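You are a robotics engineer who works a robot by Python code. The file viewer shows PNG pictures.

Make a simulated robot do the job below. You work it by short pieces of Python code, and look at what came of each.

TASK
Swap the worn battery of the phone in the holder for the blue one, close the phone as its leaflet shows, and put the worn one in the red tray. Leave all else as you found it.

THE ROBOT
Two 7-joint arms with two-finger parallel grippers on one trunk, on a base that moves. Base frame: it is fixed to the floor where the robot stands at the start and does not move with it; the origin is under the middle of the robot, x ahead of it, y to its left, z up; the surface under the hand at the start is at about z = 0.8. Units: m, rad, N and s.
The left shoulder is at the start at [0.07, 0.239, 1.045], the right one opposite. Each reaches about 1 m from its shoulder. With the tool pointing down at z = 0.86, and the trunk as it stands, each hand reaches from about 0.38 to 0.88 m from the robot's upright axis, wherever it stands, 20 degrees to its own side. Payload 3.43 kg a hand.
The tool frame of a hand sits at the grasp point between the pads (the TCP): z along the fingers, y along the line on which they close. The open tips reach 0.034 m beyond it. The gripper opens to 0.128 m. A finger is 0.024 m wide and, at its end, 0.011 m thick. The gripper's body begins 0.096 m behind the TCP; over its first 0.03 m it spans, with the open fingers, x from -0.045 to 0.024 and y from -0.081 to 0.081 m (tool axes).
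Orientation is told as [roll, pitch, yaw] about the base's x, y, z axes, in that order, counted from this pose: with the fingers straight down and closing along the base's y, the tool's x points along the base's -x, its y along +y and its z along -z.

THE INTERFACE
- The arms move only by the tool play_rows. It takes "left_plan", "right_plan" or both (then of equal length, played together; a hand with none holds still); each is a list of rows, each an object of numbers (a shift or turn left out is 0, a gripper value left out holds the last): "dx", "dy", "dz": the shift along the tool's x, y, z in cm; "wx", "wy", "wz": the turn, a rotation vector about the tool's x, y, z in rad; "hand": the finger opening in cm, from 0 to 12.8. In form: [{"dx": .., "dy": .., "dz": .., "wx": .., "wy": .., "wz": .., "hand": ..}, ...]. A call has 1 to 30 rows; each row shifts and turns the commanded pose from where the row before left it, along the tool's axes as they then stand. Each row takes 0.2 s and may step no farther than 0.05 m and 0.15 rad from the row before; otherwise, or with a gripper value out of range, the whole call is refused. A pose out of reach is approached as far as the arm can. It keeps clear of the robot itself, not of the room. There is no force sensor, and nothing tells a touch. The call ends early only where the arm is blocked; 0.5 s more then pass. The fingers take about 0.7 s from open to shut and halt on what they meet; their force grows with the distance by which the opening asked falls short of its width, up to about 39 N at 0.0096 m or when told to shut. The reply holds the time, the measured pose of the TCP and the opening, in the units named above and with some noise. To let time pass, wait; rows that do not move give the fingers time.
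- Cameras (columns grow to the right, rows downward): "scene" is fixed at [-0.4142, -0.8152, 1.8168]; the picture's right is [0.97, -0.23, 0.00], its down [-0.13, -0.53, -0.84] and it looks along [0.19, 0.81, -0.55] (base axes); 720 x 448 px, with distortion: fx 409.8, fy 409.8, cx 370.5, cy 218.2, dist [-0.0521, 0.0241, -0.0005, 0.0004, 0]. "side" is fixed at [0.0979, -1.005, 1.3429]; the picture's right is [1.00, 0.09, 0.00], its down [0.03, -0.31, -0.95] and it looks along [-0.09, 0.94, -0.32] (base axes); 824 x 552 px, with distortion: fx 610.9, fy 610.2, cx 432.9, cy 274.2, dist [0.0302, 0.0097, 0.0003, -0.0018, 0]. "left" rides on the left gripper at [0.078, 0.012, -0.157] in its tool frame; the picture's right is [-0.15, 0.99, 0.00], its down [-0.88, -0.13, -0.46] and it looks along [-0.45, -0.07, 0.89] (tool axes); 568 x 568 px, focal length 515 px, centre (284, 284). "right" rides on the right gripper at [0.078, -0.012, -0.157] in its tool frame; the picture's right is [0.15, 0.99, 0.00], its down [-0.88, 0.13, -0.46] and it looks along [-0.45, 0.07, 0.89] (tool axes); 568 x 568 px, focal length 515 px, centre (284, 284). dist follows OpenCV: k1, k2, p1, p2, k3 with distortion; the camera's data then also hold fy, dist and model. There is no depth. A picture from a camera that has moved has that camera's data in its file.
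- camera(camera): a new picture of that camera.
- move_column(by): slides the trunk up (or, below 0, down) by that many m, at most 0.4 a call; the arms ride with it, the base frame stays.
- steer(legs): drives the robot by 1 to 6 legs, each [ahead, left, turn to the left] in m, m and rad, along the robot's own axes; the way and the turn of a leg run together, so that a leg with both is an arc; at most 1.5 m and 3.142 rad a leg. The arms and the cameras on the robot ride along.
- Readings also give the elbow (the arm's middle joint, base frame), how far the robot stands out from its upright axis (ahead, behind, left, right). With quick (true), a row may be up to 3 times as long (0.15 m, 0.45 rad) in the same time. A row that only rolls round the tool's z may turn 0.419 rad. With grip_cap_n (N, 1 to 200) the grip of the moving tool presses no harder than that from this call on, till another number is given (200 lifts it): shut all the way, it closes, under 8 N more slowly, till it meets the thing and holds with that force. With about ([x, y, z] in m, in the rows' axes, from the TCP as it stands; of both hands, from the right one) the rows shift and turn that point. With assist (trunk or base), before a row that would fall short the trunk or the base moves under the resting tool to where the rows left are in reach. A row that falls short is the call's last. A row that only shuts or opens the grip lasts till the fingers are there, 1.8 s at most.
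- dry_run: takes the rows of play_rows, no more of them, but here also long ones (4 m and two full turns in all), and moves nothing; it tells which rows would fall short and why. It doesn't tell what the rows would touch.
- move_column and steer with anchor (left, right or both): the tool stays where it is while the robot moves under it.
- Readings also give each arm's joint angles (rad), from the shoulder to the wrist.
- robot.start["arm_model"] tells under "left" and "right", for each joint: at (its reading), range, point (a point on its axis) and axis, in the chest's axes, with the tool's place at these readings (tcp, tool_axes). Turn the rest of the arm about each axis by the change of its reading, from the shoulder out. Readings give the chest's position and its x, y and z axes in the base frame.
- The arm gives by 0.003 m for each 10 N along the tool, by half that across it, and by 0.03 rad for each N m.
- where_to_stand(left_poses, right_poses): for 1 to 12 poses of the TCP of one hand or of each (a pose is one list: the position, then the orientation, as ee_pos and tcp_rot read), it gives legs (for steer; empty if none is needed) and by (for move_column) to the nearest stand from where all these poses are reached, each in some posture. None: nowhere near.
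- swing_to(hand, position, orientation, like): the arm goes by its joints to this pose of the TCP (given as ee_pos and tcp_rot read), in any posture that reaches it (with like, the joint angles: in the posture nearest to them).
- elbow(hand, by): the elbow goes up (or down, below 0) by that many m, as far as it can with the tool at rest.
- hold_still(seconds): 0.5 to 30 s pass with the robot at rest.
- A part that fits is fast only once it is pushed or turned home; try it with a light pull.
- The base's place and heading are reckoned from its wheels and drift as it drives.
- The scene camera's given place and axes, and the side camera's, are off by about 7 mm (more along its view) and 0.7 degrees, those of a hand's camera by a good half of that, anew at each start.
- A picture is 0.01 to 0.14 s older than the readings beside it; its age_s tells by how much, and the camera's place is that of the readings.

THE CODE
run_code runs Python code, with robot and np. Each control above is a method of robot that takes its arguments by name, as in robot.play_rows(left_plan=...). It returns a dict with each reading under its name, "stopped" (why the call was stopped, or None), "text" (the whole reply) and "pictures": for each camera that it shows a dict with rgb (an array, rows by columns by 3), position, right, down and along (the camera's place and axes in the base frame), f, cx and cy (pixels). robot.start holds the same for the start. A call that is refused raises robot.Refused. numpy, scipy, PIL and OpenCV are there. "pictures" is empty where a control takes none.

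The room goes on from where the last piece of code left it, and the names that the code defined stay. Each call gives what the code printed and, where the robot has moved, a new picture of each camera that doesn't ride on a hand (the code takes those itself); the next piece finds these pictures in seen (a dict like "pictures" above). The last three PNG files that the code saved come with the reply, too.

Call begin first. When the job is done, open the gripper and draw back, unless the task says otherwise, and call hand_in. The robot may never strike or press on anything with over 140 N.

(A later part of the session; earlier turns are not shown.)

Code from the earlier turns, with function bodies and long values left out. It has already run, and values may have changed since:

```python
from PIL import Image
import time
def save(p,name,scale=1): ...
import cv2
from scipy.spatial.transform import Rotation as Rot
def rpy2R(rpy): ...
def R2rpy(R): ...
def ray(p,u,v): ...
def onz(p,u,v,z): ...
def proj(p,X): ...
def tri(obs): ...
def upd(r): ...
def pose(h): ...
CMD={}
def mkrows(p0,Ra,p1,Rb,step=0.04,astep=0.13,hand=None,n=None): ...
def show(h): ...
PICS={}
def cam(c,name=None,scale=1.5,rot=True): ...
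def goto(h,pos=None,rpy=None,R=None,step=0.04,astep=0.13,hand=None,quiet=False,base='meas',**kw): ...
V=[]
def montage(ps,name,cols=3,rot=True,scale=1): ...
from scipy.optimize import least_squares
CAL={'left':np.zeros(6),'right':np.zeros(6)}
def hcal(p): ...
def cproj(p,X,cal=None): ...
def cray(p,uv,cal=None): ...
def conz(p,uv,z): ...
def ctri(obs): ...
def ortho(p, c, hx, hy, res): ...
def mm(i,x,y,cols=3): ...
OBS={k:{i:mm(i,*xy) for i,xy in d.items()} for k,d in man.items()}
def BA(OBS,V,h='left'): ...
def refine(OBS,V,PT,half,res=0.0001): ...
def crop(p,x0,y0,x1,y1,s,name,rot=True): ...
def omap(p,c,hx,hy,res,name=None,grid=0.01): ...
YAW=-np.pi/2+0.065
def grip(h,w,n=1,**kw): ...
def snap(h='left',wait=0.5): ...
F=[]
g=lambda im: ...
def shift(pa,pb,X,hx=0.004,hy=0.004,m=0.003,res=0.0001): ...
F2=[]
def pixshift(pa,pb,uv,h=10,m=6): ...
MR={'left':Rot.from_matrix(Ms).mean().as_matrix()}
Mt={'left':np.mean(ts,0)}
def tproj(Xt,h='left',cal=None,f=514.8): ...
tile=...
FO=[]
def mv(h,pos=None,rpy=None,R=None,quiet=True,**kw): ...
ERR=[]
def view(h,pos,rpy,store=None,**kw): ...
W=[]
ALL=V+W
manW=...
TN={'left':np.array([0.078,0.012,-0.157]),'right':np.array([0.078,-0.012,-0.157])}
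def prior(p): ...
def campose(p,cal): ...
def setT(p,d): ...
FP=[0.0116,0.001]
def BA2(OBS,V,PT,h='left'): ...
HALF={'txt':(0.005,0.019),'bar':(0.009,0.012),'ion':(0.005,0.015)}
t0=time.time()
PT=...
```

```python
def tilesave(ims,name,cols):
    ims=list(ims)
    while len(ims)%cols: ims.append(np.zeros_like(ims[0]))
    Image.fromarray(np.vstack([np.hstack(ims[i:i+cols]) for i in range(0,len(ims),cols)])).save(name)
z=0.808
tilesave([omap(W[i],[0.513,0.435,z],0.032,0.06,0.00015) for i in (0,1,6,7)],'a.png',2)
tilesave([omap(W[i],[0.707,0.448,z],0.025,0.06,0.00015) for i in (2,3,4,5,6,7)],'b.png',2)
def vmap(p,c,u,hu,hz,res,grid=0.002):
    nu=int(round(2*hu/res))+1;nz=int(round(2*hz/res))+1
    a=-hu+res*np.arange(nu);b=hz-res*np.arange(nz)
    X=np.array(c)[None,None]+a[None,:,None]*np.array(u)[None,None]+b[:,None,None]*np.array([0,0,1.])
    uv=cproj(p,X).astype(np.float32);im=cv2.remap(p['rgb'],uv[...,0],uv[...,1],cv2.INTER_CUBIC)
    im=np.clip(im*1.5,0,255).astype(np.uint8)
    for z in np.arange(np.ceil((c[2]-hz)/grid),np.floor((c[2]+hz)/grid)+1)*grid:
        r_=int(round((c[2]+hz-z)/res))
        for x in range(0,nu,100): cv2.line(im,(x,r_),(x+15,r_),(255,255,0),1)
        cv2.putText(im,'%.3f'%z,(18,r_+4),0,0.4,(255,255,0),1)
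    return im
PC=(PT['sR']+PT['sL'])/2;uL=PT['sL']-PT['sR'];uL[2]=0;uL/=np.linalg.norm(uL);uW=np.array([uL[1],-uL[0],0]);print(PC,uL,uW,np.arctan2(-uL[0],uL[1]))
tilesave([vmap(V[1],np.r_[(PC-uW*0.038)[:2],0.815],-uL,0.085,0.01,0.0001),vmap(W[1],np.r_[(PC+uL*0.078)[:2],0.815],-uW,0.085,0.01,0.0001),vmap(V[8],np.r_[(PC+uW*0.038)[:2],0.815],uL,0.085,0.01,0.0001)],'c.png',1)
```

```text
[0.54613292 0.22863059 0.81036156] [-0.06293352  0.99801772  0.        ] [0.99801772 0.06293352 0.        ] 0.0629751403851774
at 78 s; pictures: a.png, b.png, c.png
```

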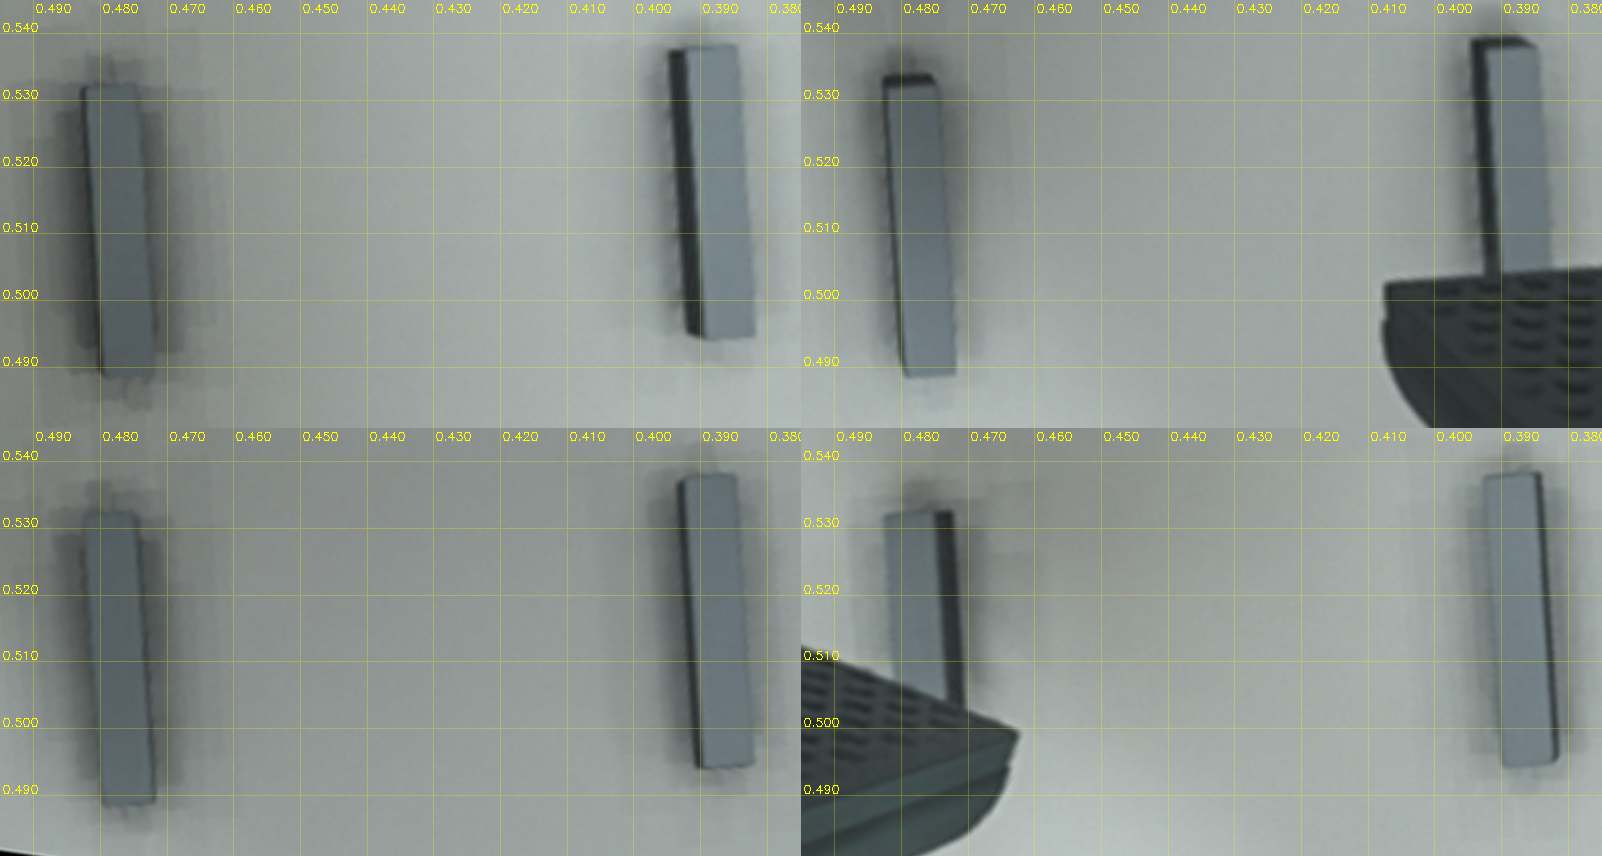

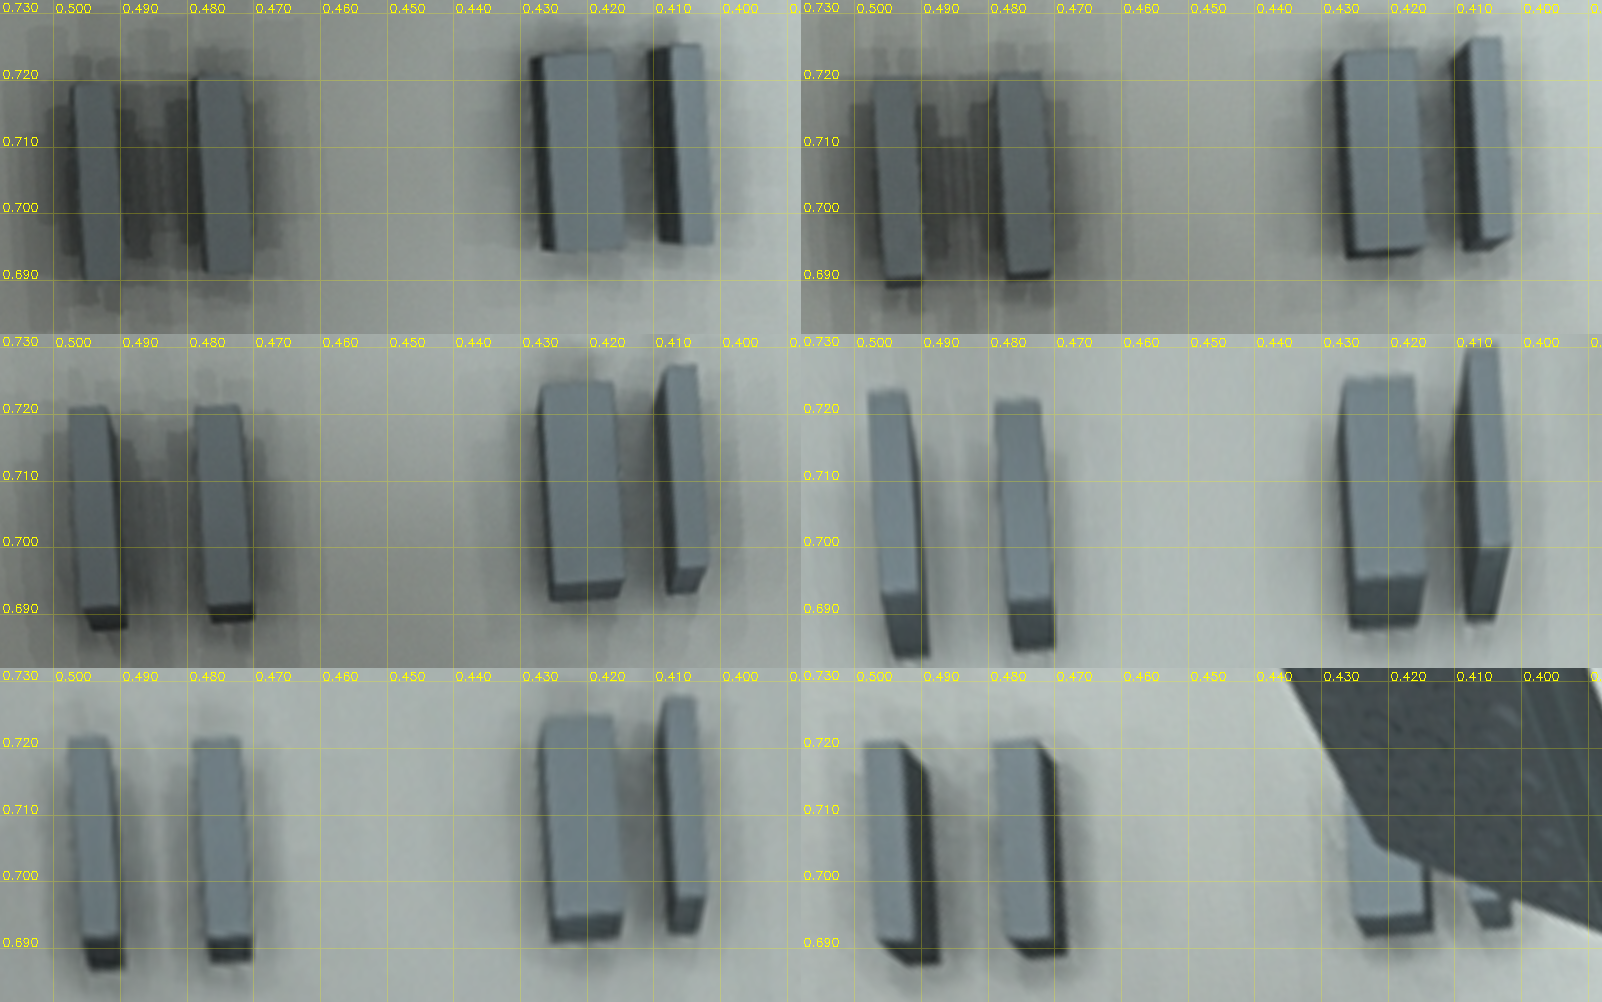

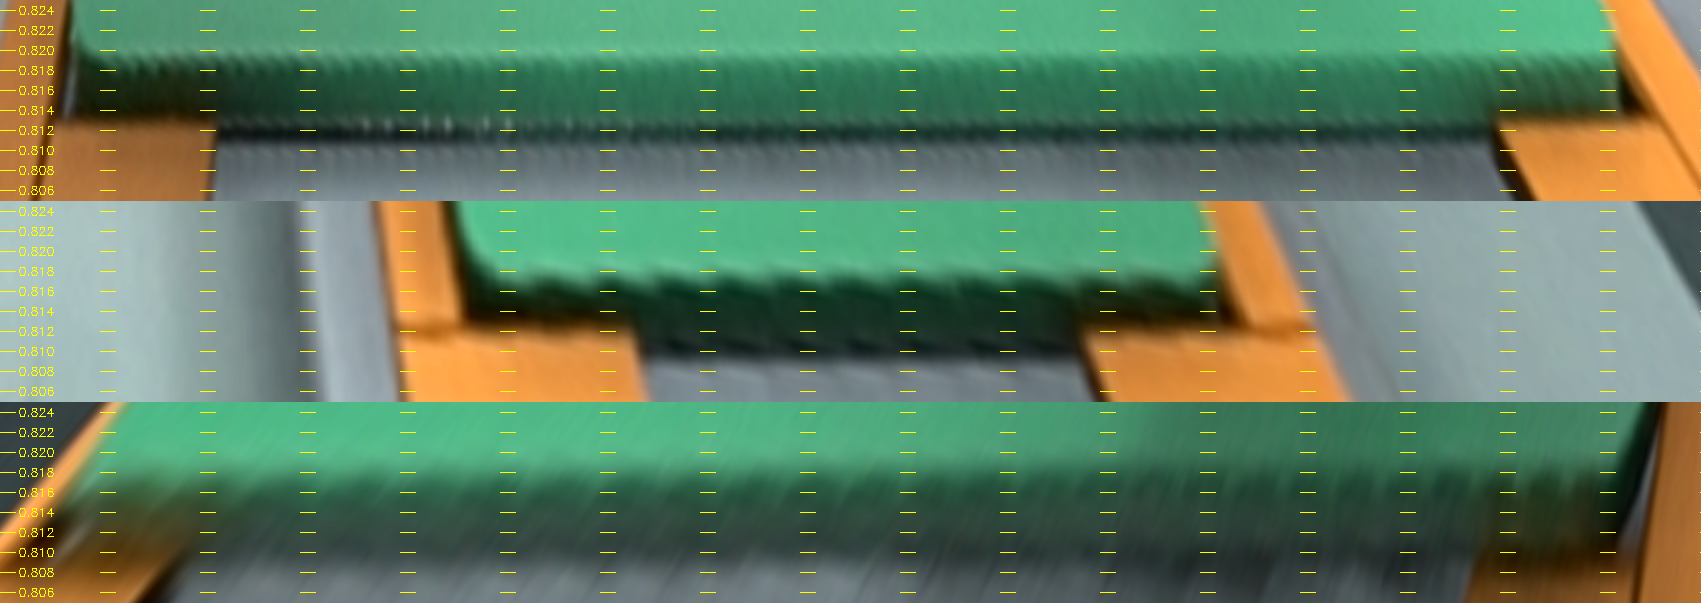

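```python
import pickle
def axes(th): return np.array([np.cos(th),np.sin(th),0]),np.array([-np.sin(th),np.cos(th),0])   # width dir, length dir
def samp(p,X):
    uv=cproj(p,X).astype(np.float32)
    ok=(uv>1).all(-1)&(uv<566).all(-1)
    return cv2.remap(p['rgb'].astype(np.float32),uv[...,0],uv[...,1],cv2.INTER_CUBIC),ok
def edge(p,A,n,t,half=0.002,m=0.0016):
    # offset of the strongest colour step along n near A, averaged along t
    s=np.arange(-m,m+1e-9,0.00005);a=np.linspace(-half,half,21)
    im,ok=samp(p,A[None,None]+s[None,:,None]*n+a[:,None,None]*t)
    if not ok.all(): return None
    pr=im.mean(0);gr=np.linalg.norm(np.gradient(cv2.GaussianBlur(pr[None],(0,0),2)[0],axis=0),axis=1)
    k=np.argmax(gr)
    if k<3 or k>len(s)-4: return None
    lo=k;hi=k
    while lo>0 and gr[lo-1]>0.6*gr[k]: lo-=1
    while hi<len(s)-1 and gr[hi+1]>0.6*gr[k]: hi+=1
    w=gr[lo:hi+1]-0.6*gr[k]
    return (s[lo:hi+1]*w).sum()/w.sum(),gr[k]
def fitrect(p,c,th,hw,hl,fix=False,skip=0.0,margin=0.007,m=0.0016,it=2,verbose=True,sides='WwLl',keep=None):
    c=np.array(c,float)
    for _ in range(it):
        uw,ul=axes(th);rows=[];b=[];tag=[]
        for nm,n,t,d,L,k in [('W',uw,ul,hw,hl,3),('w',-uw,ul,hw,hl,3),('L',ul,uw,hl,hw,4),('l',-ul,uw,hl,hw,4)]:
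            if nm not in sides: continue
            for a in np.linspace(-L+margin,L-margin,max(3,int(L*2/0.005))):
                if k==3 and abs(a)<skip: continue
                if keep and not keep(nm,a): continue
                A=c+n*d+t*a;e=edge(p,A,n,t,m=m)
                if e is None: continue
                r=np.zeros(5);r[:2]=n[:2];r[2]=np.cross([0,0,1],A-c)@n;r[k]=1;rows.append(r);b.append(e[0]);tag.append(nm)
        A=np.array(rows);b=np.array(b);w=np.ones(len(b))
        reg=np.diag([1e-3,1e-3,1e-5,100 if fix else 1e-2,100 if fix else 1e-2])
        for j in range(12):
            x=np.linalg.lstsq(np.vstack([A*w[:,None],reg]),np.r_[b*w,np.zeros(5)],rcond=None)[0];r=b-A@x;w=1/np.sqrt(1+(r/0.0001)**2)
        c[:2]+=x[:2];th+=x[2];hw+=x[3];hl+=x[4]
    if verbose: print('rect c',c.round(5),'th %.4f W %.4f L %.4f'%(th,2*hw,2*hl),'med res %.2f mm'%(np.median(abs(r))*1000),{s:int(sum((t==s)and abs(q)<0.0002 for t,q in zip(tag,r))) for s in sides})
    return c,th,hw,hl
for i in (0,2,3,5,6,7): fitrect(V[i],[0.5461,0.2286,0.8193],0.063,0.038,0.078,margin=0.02)
for i in (1,6,7,8): fitrect(W[i],[0.6105,0.4445,0.8133],0.15,0.029,0.04,m=0.0025,it=3)
```

```text
rect c [0.54593 0.22849 0.8193 ] th 0.0642 W 0.0765 L 0.1577 med res 0.02 mm {'W': 31, 'w': 31, 'L': 13, 'l': 15}
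rect c [0.54588 0.22836 0.8193 ] th 0.0639 W 0.0765 L 0.1578 med res 0.03 mm {'W': 30, 'w': 27, 'L': 11, 'l': 15}
rect c [0.54641 0.2278  0.8193 ] th 0.0637 W 0.0759 L 0.1583 med res 0.04 mm {'W': 30, 'w': 27, 'L': 11, 'l': 15}
rect c [0.54635 0.22889 0.8193 ] th 0.0642 W 0.0759 L 0.1580 med res 0.03 mm {'W': 31, 'w': 28, 'L': 10, 'l': 15}
rect c [0.54652 0.22937 0.8193 ] th 0.0645 W 0.0760 L 0.1591 med res 0.03 mm {'W': 30, 'w': 30, 'L': 15, 'l': 15}
rect c [0.54652 0.22866 0.8193 ] th 0.0647 W 0.0758 L 0.1576 med res 0.05 mm {'W': 29, 'w': 30, 'L': 15, 'l': 15}
rect c [0.60919 0.44417 0.8133 ] th 0.1530 W 0.0579 L 0.0788 med res 0.02 mm {'W': 13, 'w': 8, 'L': 7, 'l': 10}
rect c [0.60924 0.44445 0.8133 ] th 0.1528 W 0.0583 L 0.0793 med res 0.03 mm {'W': 15, 'w': 15, 'L': 6, 'l': 10}
rect c [0.60916 0.44439 0.8133 ] th 0.1548 W 0.0587 L 0.0790 med res 0.05 mm {'W': 15, 'w': 8, 'L': 11, 'l': 6}
rect c [0.60944 0.44497 0.8133 ] th 0.1542 W 0.0584 L 0.0800 med res 0.02 mm {'W': 6, 'w': 16, 'L': 10, 'l': 11}
at 78 s; pictures: none, as the robot has not moved
```

```python
TH=0.064;YAW=-np.pi/2+TH;uW,uL=axes(TH);PC=np.array([0.5463,0.2286,0.0])
def ph(a,b,z): return PC+a*uW+b*uL+np.array([0,0,z])   # phone frame: a across (+x), b along (+y)
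def toph(X): d=np.asarray(X)-PC;return np.array([d@uW,d@uL,d[2]])
def mt(T,I,m,res):
    C=cv2.matchTemplate(I,T,cv2.TM_CCOEFF_NORMED);_,mx,_,(a,b)=cv2.minMaxLoc(C)
    if a in(0,C.shape[1]-1) or b in (0,C.shape[0]-1): mx=0
    return np.array([m-b*res,m-a*res]),mx
def shift(pa,pb,X,hx=0.004,hy=0.004,m=0.003,res=0.0001,Xb=None):
    Xb=X if Xb is None else Xb
    for p,Y in((pa,X),(pb,Xb)):
        uv=cproj(p,np.array(Y)+np.array([[hx,hy,0],[hx,-hy,0],[-hx,hy,0],[-hx,-hy,0]]))
        if uv.min()<1 or uv.max()>566: return np.zeros(2),0
    return mt(ortho(pa,X,hx,hy,res).astype(np.float32),ortho(pb,Xb,hx+m,hy+m,res).astype(np.float32),m,res)
for z in (0.812,0.813,0.814,0.815):
    print(z,[np.round(shift(V[6],V[3],ph(a*0.0445,b*0.0855,z),0.003,0.003)[0]*1000,1).tolist() for a in(1,-1) for b in (1,-1)])
def locate(p,marks,verbose=True,thr=0.8,m=0.003,srot=0.0007):
    for it in range(2):
        obs=[]
        for nm,ref,X,hx,hy in marks:
            d,mx=shift(ref,p,X,hx,hy,m if it==0 else 0.001)
            if mx>thr: obs.append((nm,X,cproj(p,X+np.r_[d,0]),mx))
        if not obs: print('no marks');return None
        Xs=np.array([o[1] for o in obs]);uv=np.array([o[2] for o in obs])
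        def f(d):
            setT(p,d);return np.r_[((cproj(p,Xs)-uv)/0.2).ravel(),d/np.array([.001]*3+[srot,srot,0.0015])]
        s=least_squares(f,p.get('D',np.zeros(6)),x_scale=1e-3,loss='soft_l1');r=f(s.x);p['D']=s.x
    if verbose: print(' marks',len(obs),'med px %.2f max %.2f'%(np.median(abs(r[:-6]))*.2,abs(r[:-6]).max()*.2),'D',(s.x*1000).round(1),'tcp',p['T'][0].round(4),'rpy',R2rpy(p['T'][1]).round(4))
    return p['T']
mv('left',[0.61,0.44,0.90],[0,0,YAW],hand=9.2)
mv('left',ph(0,0,0.90))
p0=view('left',ph(0,0,0.866),[0,0,YAW])
PICS['p0']=p0;montage([p0],'a.png',1,scale=2)
```

```text
0.812 [[0.7, 1.7], [-0.2, 2.2], [0.4, 2.2], [-0.4, 2.1]]
0.813 [[0.6, 0.9], [-0.4, 1.5], [0.3, 1.4], [-0.3, 1.5]]
0.814 [[0.5, 0.0], [-1.8, 1.4], [0.3, 0.5], [-0.1, 1.1]]
0.815 [[0.4, -0.8], [-0.6, 0.3], [0.2, -0.4], [-0.1, 0.1]]
[0.5463 0.2286 0.866 ] [ 2.1 -2.3 -0.8  2.7  4.2  1.8]
at 81 s; pictures: scene, side, a.png
```

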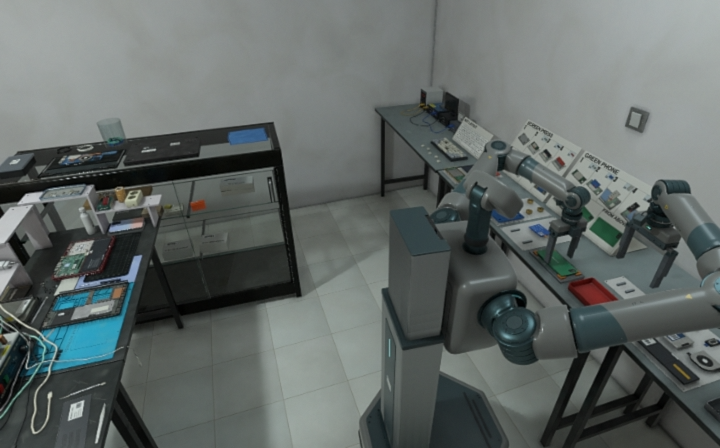

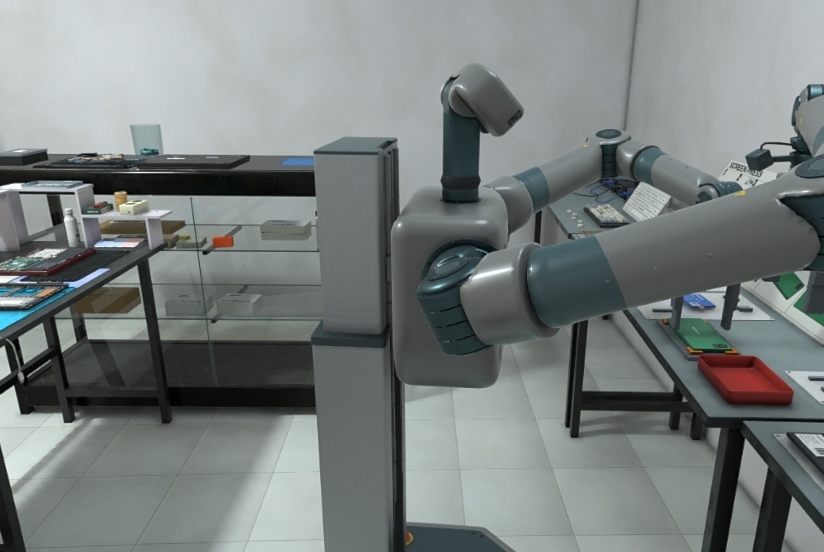

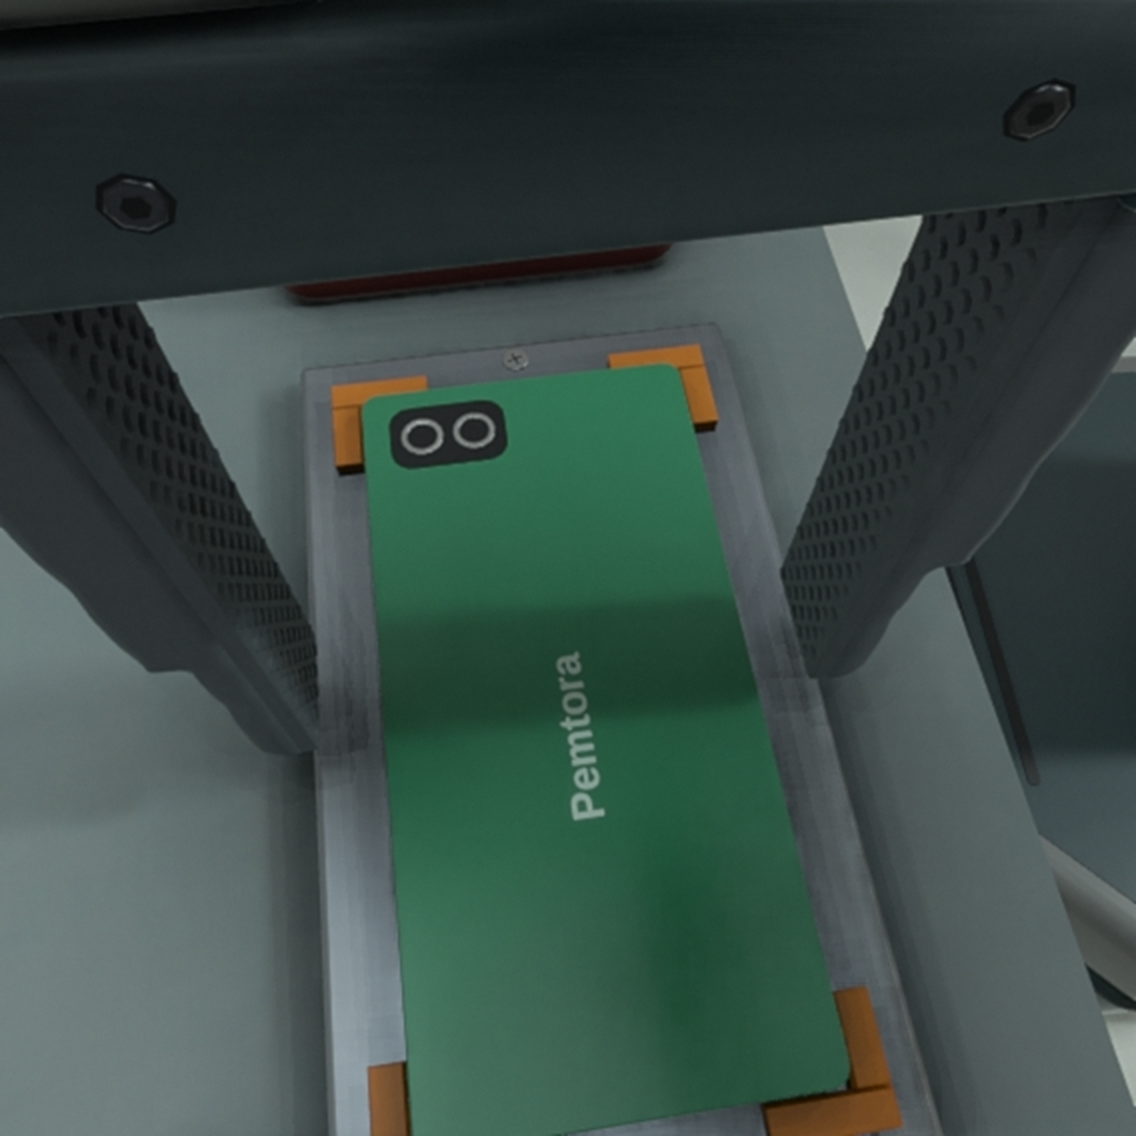

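```python
HM=[('sR',V[6],PT['sR'],0.0035,0.0035),('sL',V[6],PT['sL'],0.0035,0.0035)]
for a in(1,-1):
    for b in (1,-1):
        HM+=[('c%d%d'%(a,b),V[6],ph(a*0.0445,b*0.0855,0.814),0.003,0.003),('e%d%d'%(a,b),V[6],ph(a*0.0445,b*0.063,0.814),0.003,0.003),('f%d%d'%(a,b),V[6],ph(a*0.022,b*0.0855,0.814),0.003,0.002)]
CM=[('r1',V[6],PT['r1'],0.006,0.006),('r2',V[6],PT['r2'],0.006,0.006),('txt',V[6],PT['txt'],0.005,0.019)]
locate(p0,HM);locate(p0,HM+CM)
def servo(h,pos,R,marks,tol=0.0003,rtol=0.003,n=4,p=None,zlock=False,**kw):
    # correct the commanded pose until the pictured pose is at pos,R
    for i in range(n+1):
        if p is None or i>0: p=snap(h);locate(p,marks,verbose=False)
        t,Rt=p['T'];e=np.array(pos)-t;er=Rot.from_matrix(R@Rt.T).as_rotvec()
        print('  err mm',(e*1000).round(2),'mrad',(er*1000).round(1),'D',(p.get('D',np.zeros(6))*1000).round(1))
        if zlock: e[2]=0
        if (abs(e).max()<tol and abs(er).max()<rtol) or i==n: break
        cp,cR=CMD[h]
        mv(h,cp+e*0.9,R=Rot.from_rotvec(er*0.7).as_matrix()@cR,**kw)
    return p
RW=rpy2R([0,0,YAW])
p=servo('left',ph(0,0,0.860),RW,HM+CM,p=p0)
print(CMD['left'][0]-ph(0,0,0.860),R2rpy(CMD['left'][1]))
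mv('left',CMD['left'][0]+[0,0,0.8483-0.860],step=0.006)
p1=servo('left',ph(0,0,0.8483),RW,HM+CM)
montage([p1],'a.png',1,scale=2)
```

```text
marks 9 med px 0.17 max 0.32 D [ 0.6 -0.   0.1  0.1 -0.2  1.1] tcp [0.5482 0.2262 0.8647] rpy [-0.0035  0.0029 -1.505 ]
 marks 12 med px 0.06 max 0.38 D [ 0.6 -0.   0.1  0.  -0.1  1.3] tcp [0.5482 0.2262 0.8647] rpy [-0.0036  0.0029 -1.5049]
  err mm [-1.86  2.37 -4.75] mrad [-2.7 -3.7 -1.9] D [ 0.6 -0.   0.1  0.  -0.1  1.3]
  err mm [ 1.14 -1.55 -0.32] mrad [ 0.4  4.9 -2.3] D [-0.1 -0.5 -0.9  0.6  0.1  0.5]
  err mm [-0.81 -0.65 -0.5 ] mrad [-1.5 -5.6 -1.5] D [ 0.1  0.2  0.1  0.2 -0.   0.7]
  err mm [ 1.06  0.18 -0.34] mrad [1.8 3.8 7.1] D [-1.  -0.1 -0.3  0.2  0.1 -0.8]
  err mm [-0.01 -0.48 -0.41] mrad [ 1.9  1.8 -1.6] D [ 0.3  0.3  0.3  0.2 -0.   0.4]
[-0.00042541  0.00031497  0.0006755 ] [ 2.94497761e-04 -1.41704729e-03 -1.50585480e+00]
  err mm [ 0.19 -0.83 -1.51] mrad [ 2.8 -0.1 -1.6] D [ 0.2 -0.9 -0.3  0.1 -0.2 -0.9]
  err mm [ 0.04 -0.08  0.68] mrad [ 2.4  1.1 -1.8] D [ 0.2  0.7  0.6  0.3 -0.2  0.7]
  err mm [ 0.39  0.34 -0.32] mrad [-5.4  2.8 -1.5] D [-0.4 -0.5 -0.9  0.1  0.  -0.3]
  err mm [-0.72 -0.55 -0.41] mrad [ 3.5 -0.5 -1.9] D [ 0.9 -0.1 -0.6  0.1 -0.   0.5]
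  err mm [-0.32  0.05  0.74] mrad [-4.6  0.9  7.4] D [-0.6 -0.3  0.2  0.1 -0.   0.6]
at 91 s; pictures: scene, side, a.png
```

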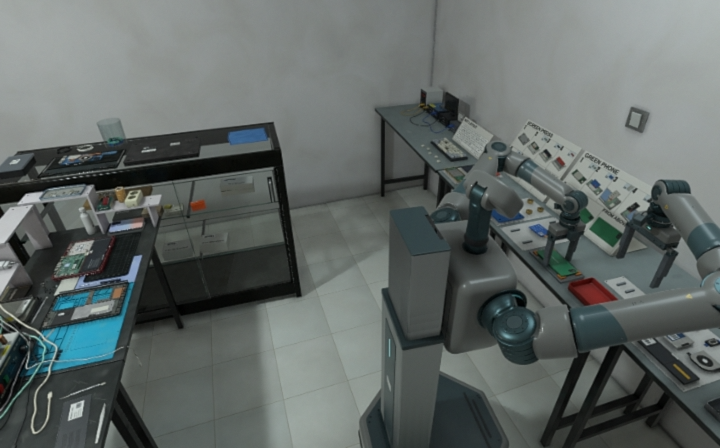

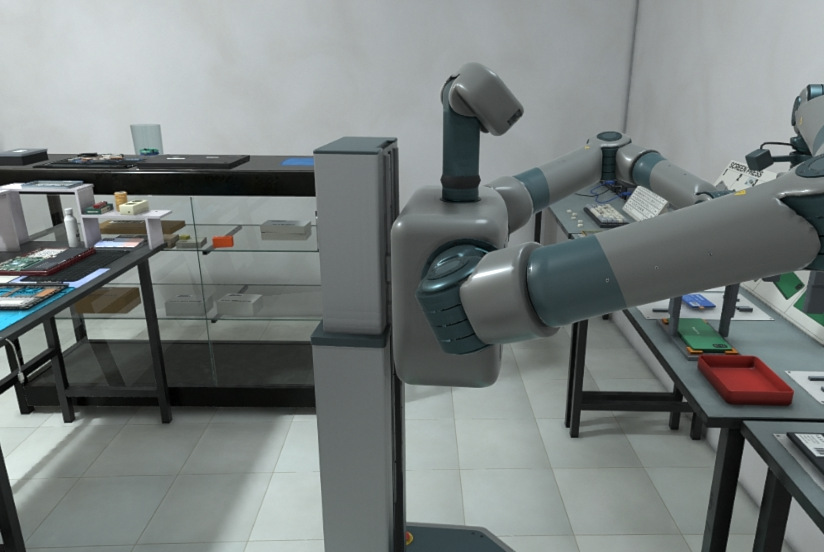

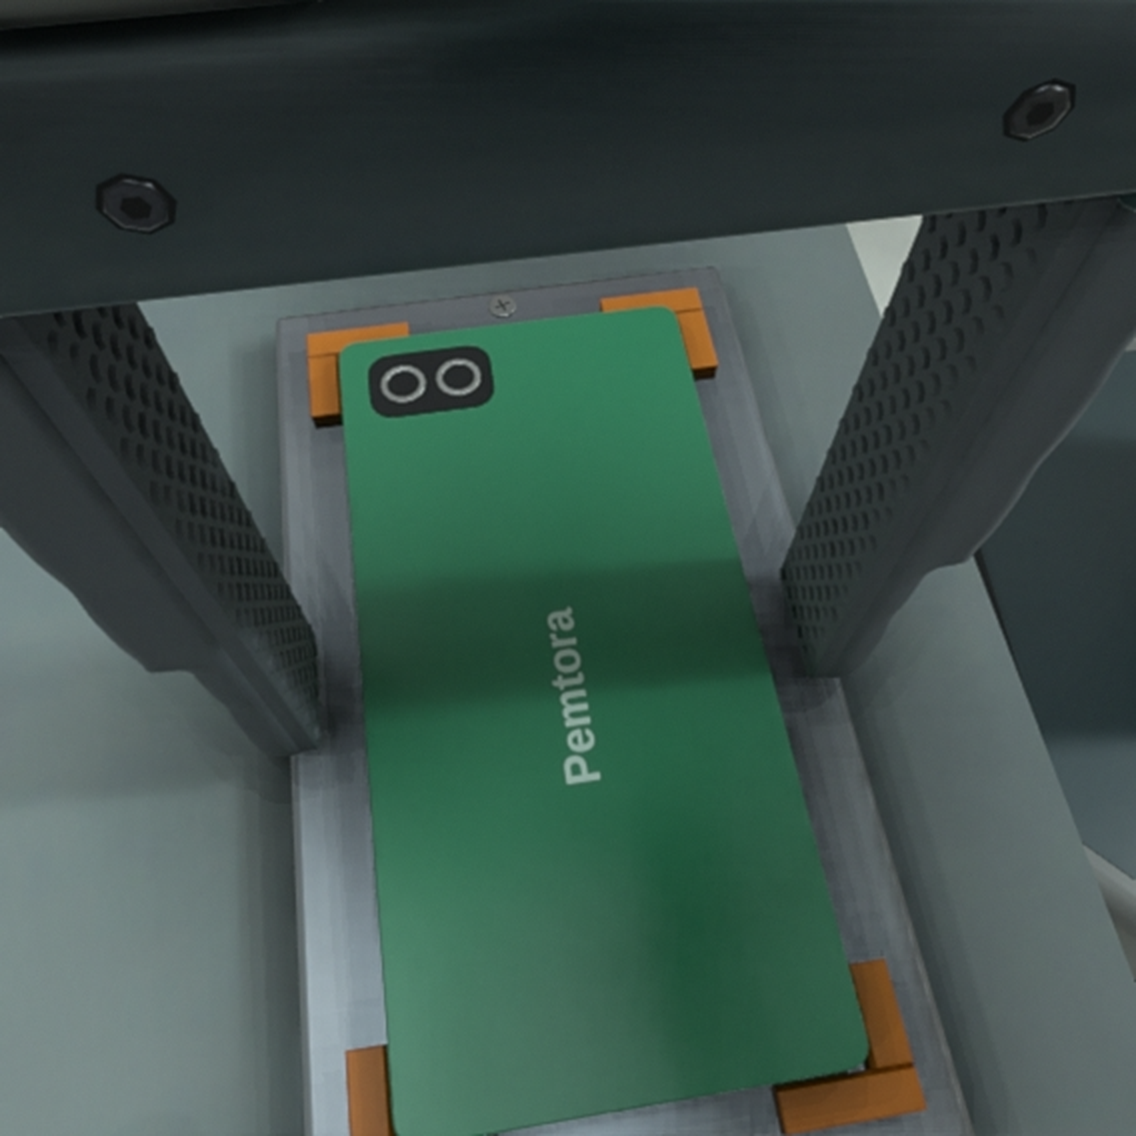

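```python
def servo(h,pos,R,marks,tol=0.0004,rtol=0.006,n=4,p=None,zlock=False,gain=0.6,tolz=None,**kw):
    for i in range(n+1):
        if p is None or i>0: p=snap(h);locate(p,marks,verbose=False)
        t,Rt=p['T'];e=np.array(pos)-t;er=Rot.from_matrix(R@Rt.T).as_rotvec()
        print('  err mm',(e*1000).round(2),'mrad',(er*1000).round(1),'D',(p.get('D',np.zeros(6))*1000).round(1))
        if zlock: e[2]=0
        if (abs(e[:2]).max()<tol and abs(e[2])<(tolz or tol) and abs(er).max()<rtol) or i==n: break
        cp,cR=CMD[h];er=np.where(abs(er)>0.004,er*0.45,0)
        mv(h,cp+e*gain,R=Rot.from_rotvec(er).as_matrix()@cR,**kw)
    return p
p1=servo('left',ph(0,0,0.8483),RW,HM+CM,p=p1)
print(CMD['left'][0]-ph(0,0,0.8483),R2rpy(CMD['left'][1]))
r=grip('left',0,grip_cap_n=20);print(r['text'])
pc0=snap();locate(pc0,HM);locate(pc0,HM+CM);show('left')
montage([pc0],'a.png',1,scale=2)
```

```text
err mm [-0.32  0.05  0.74] mrad [-4.6  0.9  7.4] D [-0.6 -0.3  0.2  0.1 -0.   0.6]
  err mm [0.16 0.42 0.95] mrad [-2.9 -0.2 -2.5] D [-0.4  0.4  0.3  0.3  0.   0.5]
  err mm [ 0.35 -0.75 -1.53] mrad [-3.9 -0.8 -1.3] D [-0.4  0.2  0.4 -0.1 -0.1 -0.8]
  err mm [0.44 1.14 0.71] mrad [-3.1 -0.9 -1.4] D [ 0.7  0.6  0.2 -0.1 -0.3 -0.1]
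  err mm [-0.53 -0.1  -0.  ] mrad [-2.7 -1.4 -1.8] D [-0.3 -0.3 -0.1  0.6 -0.2 -0.8]
[-0.00013977 -0.0001755  -0.0002043 ] [-2.08906935e-03 -9.92652246e-04 -1.50727949e+00]
t: 98.0
left_ee_pos: [0.5476, 0.2299, 0.848]
left_tcp_rot: [-0.002, 0.001, -1.505]
left_grip_width: 0.0756
left_joint angles: [1.932, 0.777, -1.941, 2.0, 1.756, -1.367, -0.347]
left_elbow: [0.3818, 0.5177, 1.1514]
right_ee_pos: [0.5606, -0.0798, 1.0499]
right_tcp_rot: [-0.001, 0.003, -0.008]
right_grip_width: 0.1281
right_joint angles: [2.002, 0.429, -1.522, 1.672, -1.154, 1.749, -1.845]
right_elbow: [0.4358, -0.3894, 1.2148]
left joints allow a turn about the tool's z of: [2.618, -3.491]
trunk travel left (down, up): [-0.525, 0.415]
robot x, y, heading: [0.0006, 0.0004, 0.001]
stands out: [0.614, 0.299, 0.597, 0.456]
chest position: [0.0034, 0.0007, 1.0446]
chest axes: [[1.0, -0.0002, -0.0042], [0.0002, 1.0, -0.0004], [0.0042, 0.0004, 1.0]]
 marks 9 med px 0.16 max 0.39 D [-0.4 -0.6  0.2  0.1  0.1  0.7] tcp [0.5463 0.2283 0.8482] rpy [-1.8000e-03  1.4000e-03 -1.5052e+00]
 marks 12 med px 0.09 max 0.39 D [-0.4 -0.6  0.2  0.2 -0.   0.6] tcp [0.5463 0.2283 0.8481] rpy [-1.7000e-03  1.5000e-03 -1.5053e+00]
left pos [0.5476 0.2299 0.848 ] rpy [-2.000e-03  1.000e-03 -1.505e+00] w 0.0756 t 98.5 stopped None
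at 99 s; pictures: scene, side, a.png
```

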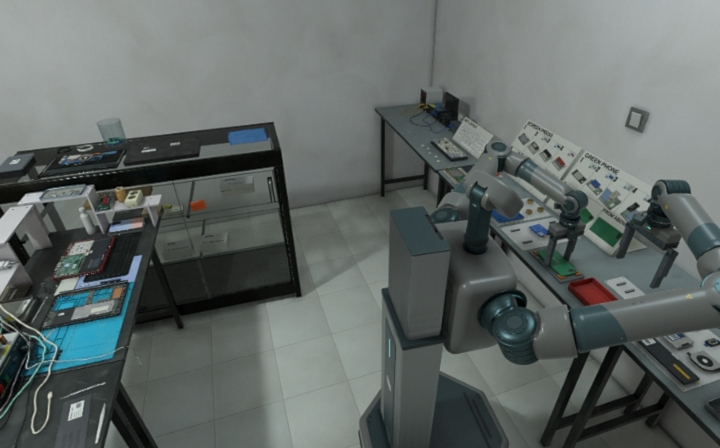

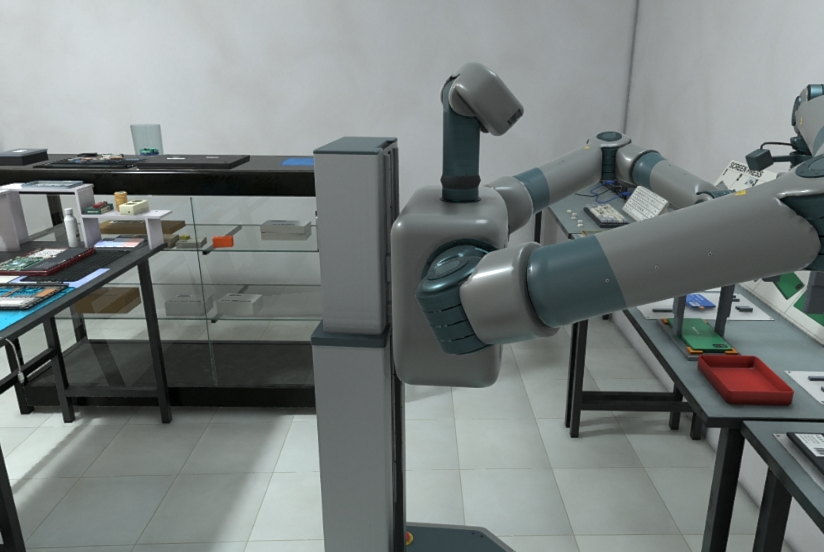

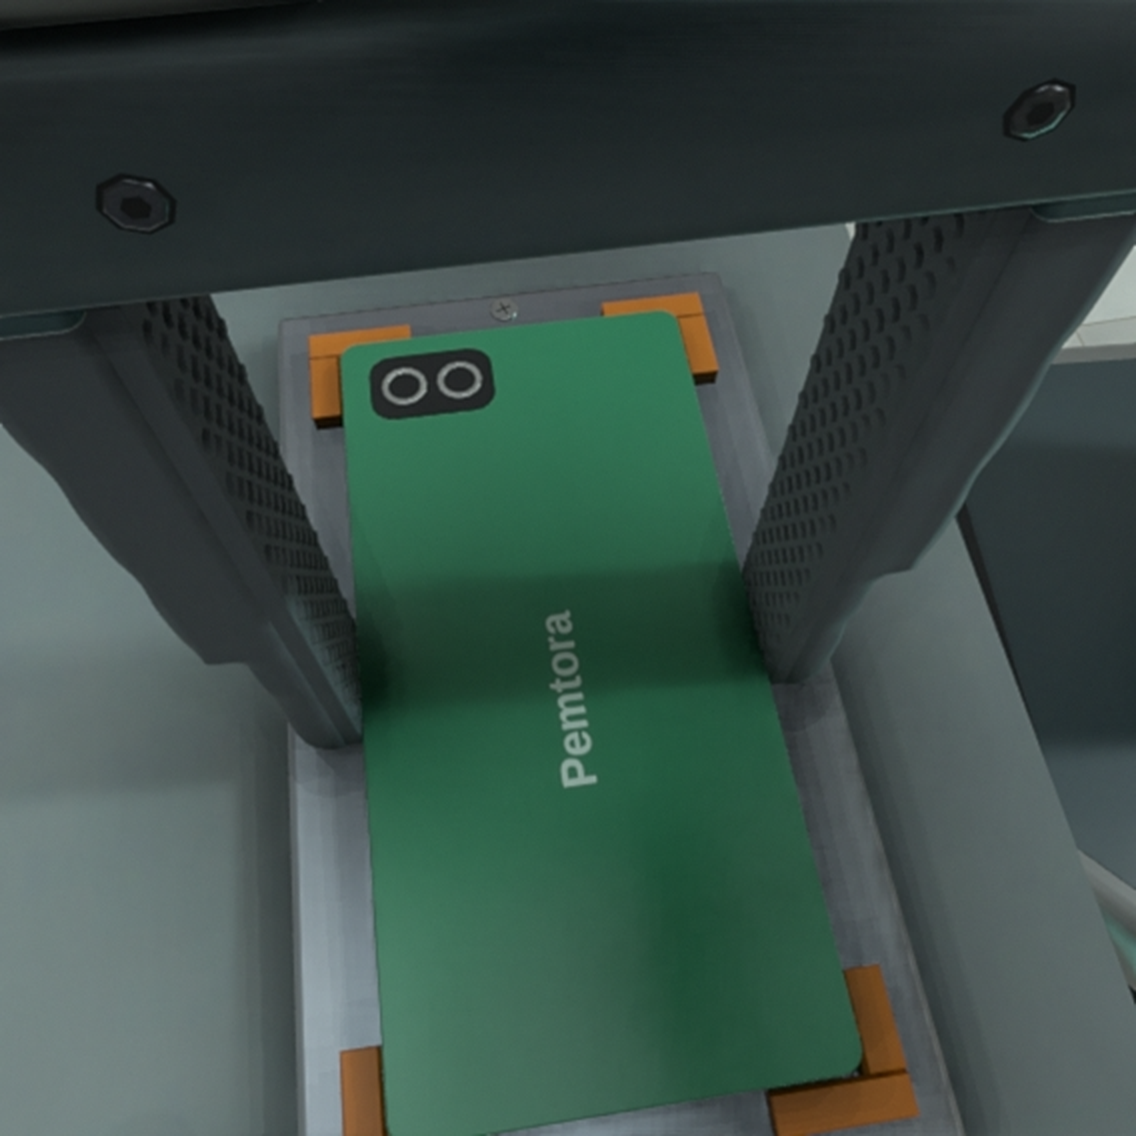

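```python
def inhand(p0,p,Xs): return [np.round(pixshift(p0,p,cproj(p0,X))[0],2).tolist() for X in Xs]
cov_pts=[PT['r1'],PT['r2'],PT['txt']+uL*0.012]
c0=CMD['left'][0].copy();CMD_cover=(c0.copy(),CMD['left'][1].copy())
for dz in (0.002,0.004,0.006):
    mv('left',c0+[0,0,dz],step=0.001)
    p=snap();locate(p,HM,thr=0.7);print(dz,'rise %.1f'%((p['T'][0][2]-pc0['T'][0][2])*1000),p['w'],inhand(pc0,p,cov_pts))
montage([p],'a.png',1,scale=2)
```

```text
marks 9 med px 0.15 max 0.38 D [-0.4 -0.6  0.2  0.2 -0.   0.4] tcp [0.5463 0.2283 0.8481] rpy [-0.0017  0.0016 -1.5054]
0.002 rise -0.0 0.0756 [[0.0, 0.0], [0.0, 0.0], [0.0, 0.0]]
 marks 6 med px 0.17 max 0.44 D [ 0.7  0.1 -0.1 -0.1 -0.2  0.5] tcp [0.5461 0.2277 0.8531] rpy [-0.003   0.0022 -1.506 ]
0.004 rise 4.9 0.0756 [[0.0, 0.0], [0.0, 0.0], [0.0, 0.0]]
 marks 7 med px 0.16 max 0.50 D [-0.1 -0.8 -1.   0.  -0.   0.5] tcp [0.5462 0.2286 0.8539] rpy [-0.0029  0.0022 -1.5056]
0.006 rise 5.7 0.0756 [[0.0, 0.0], [0.0, 0.0], [0.0, 0.0]]
at 102 s; pictures: scene, side, a.png
```

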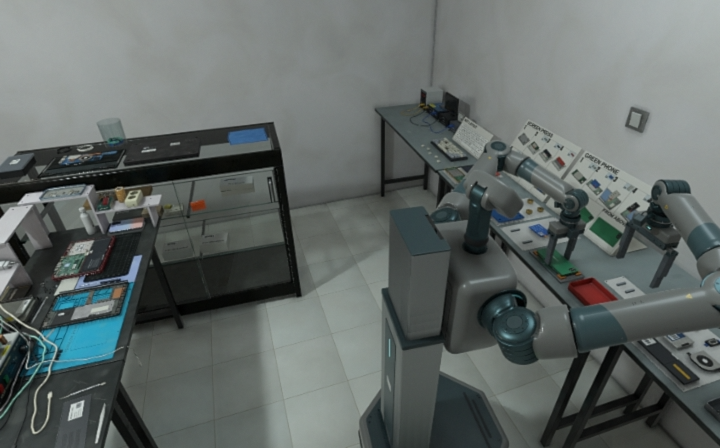

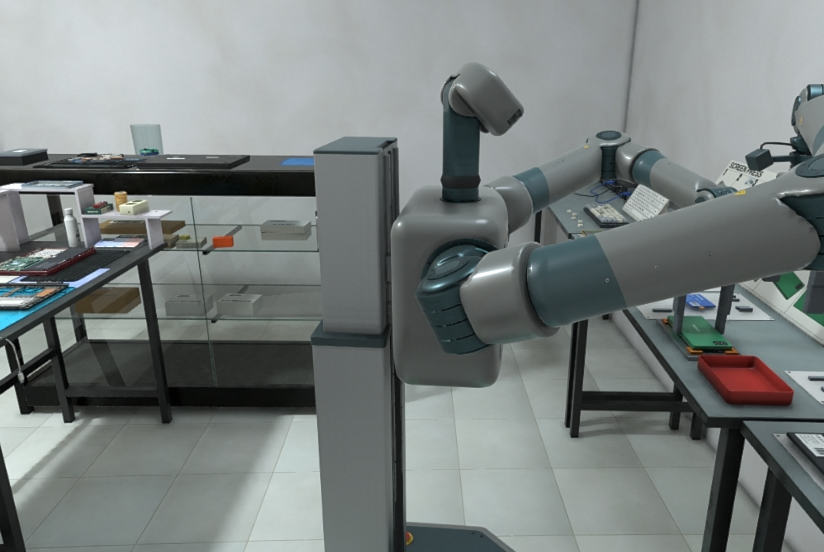

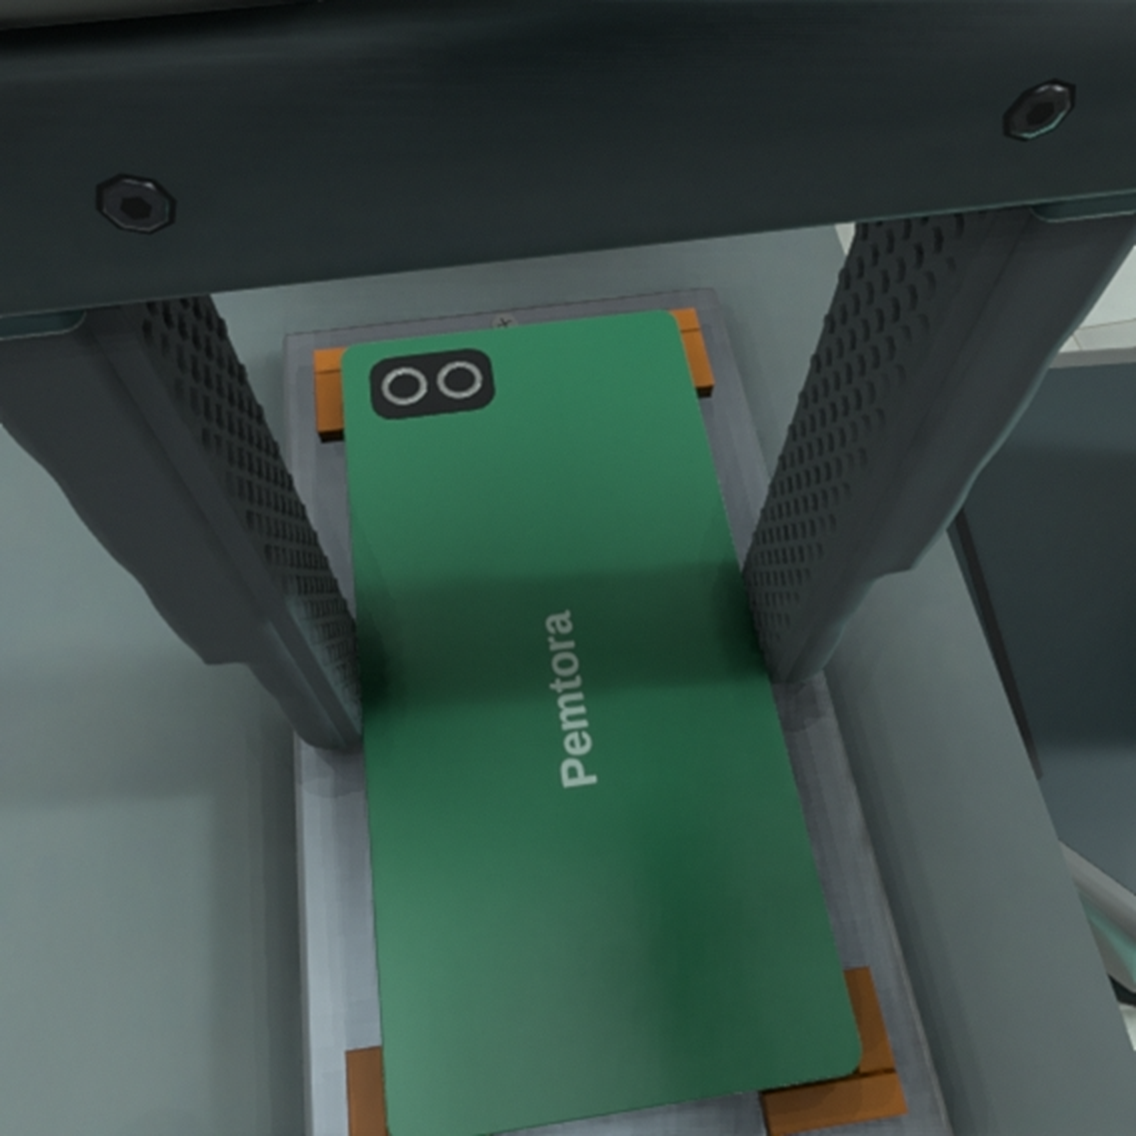

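```python
pc6=p
mv('left',c0+[0,0,0.012],step=0.002)
pc12=snap();locate(pc12,HM,thr=0.7)
mv('left',c0+[0,0,0.035],step=0.006)
p=snap();print(inhand(pc0,p,cov_pts))
montage([p],'a.png',1,scale=1.5)
s=robot.camera(camera='side')['pictures']['side'];crop(s,630,270,790,400,7,'b.png',rot=False)
```

```text
marks 4 med px 0.16 max 2.78 D [ 1.3 -0.2 -1.  -0.5 -0.2 -3.3] tcp [0.5457 0.2279 0.8603] rpy [-0.0023  0.0021 -1.509 ]
[[2.88, 3.0], [-3.88, 6.0], [3.0, 3.12]]
at 107 s; pictures: scene, side, a.png, b.png
```

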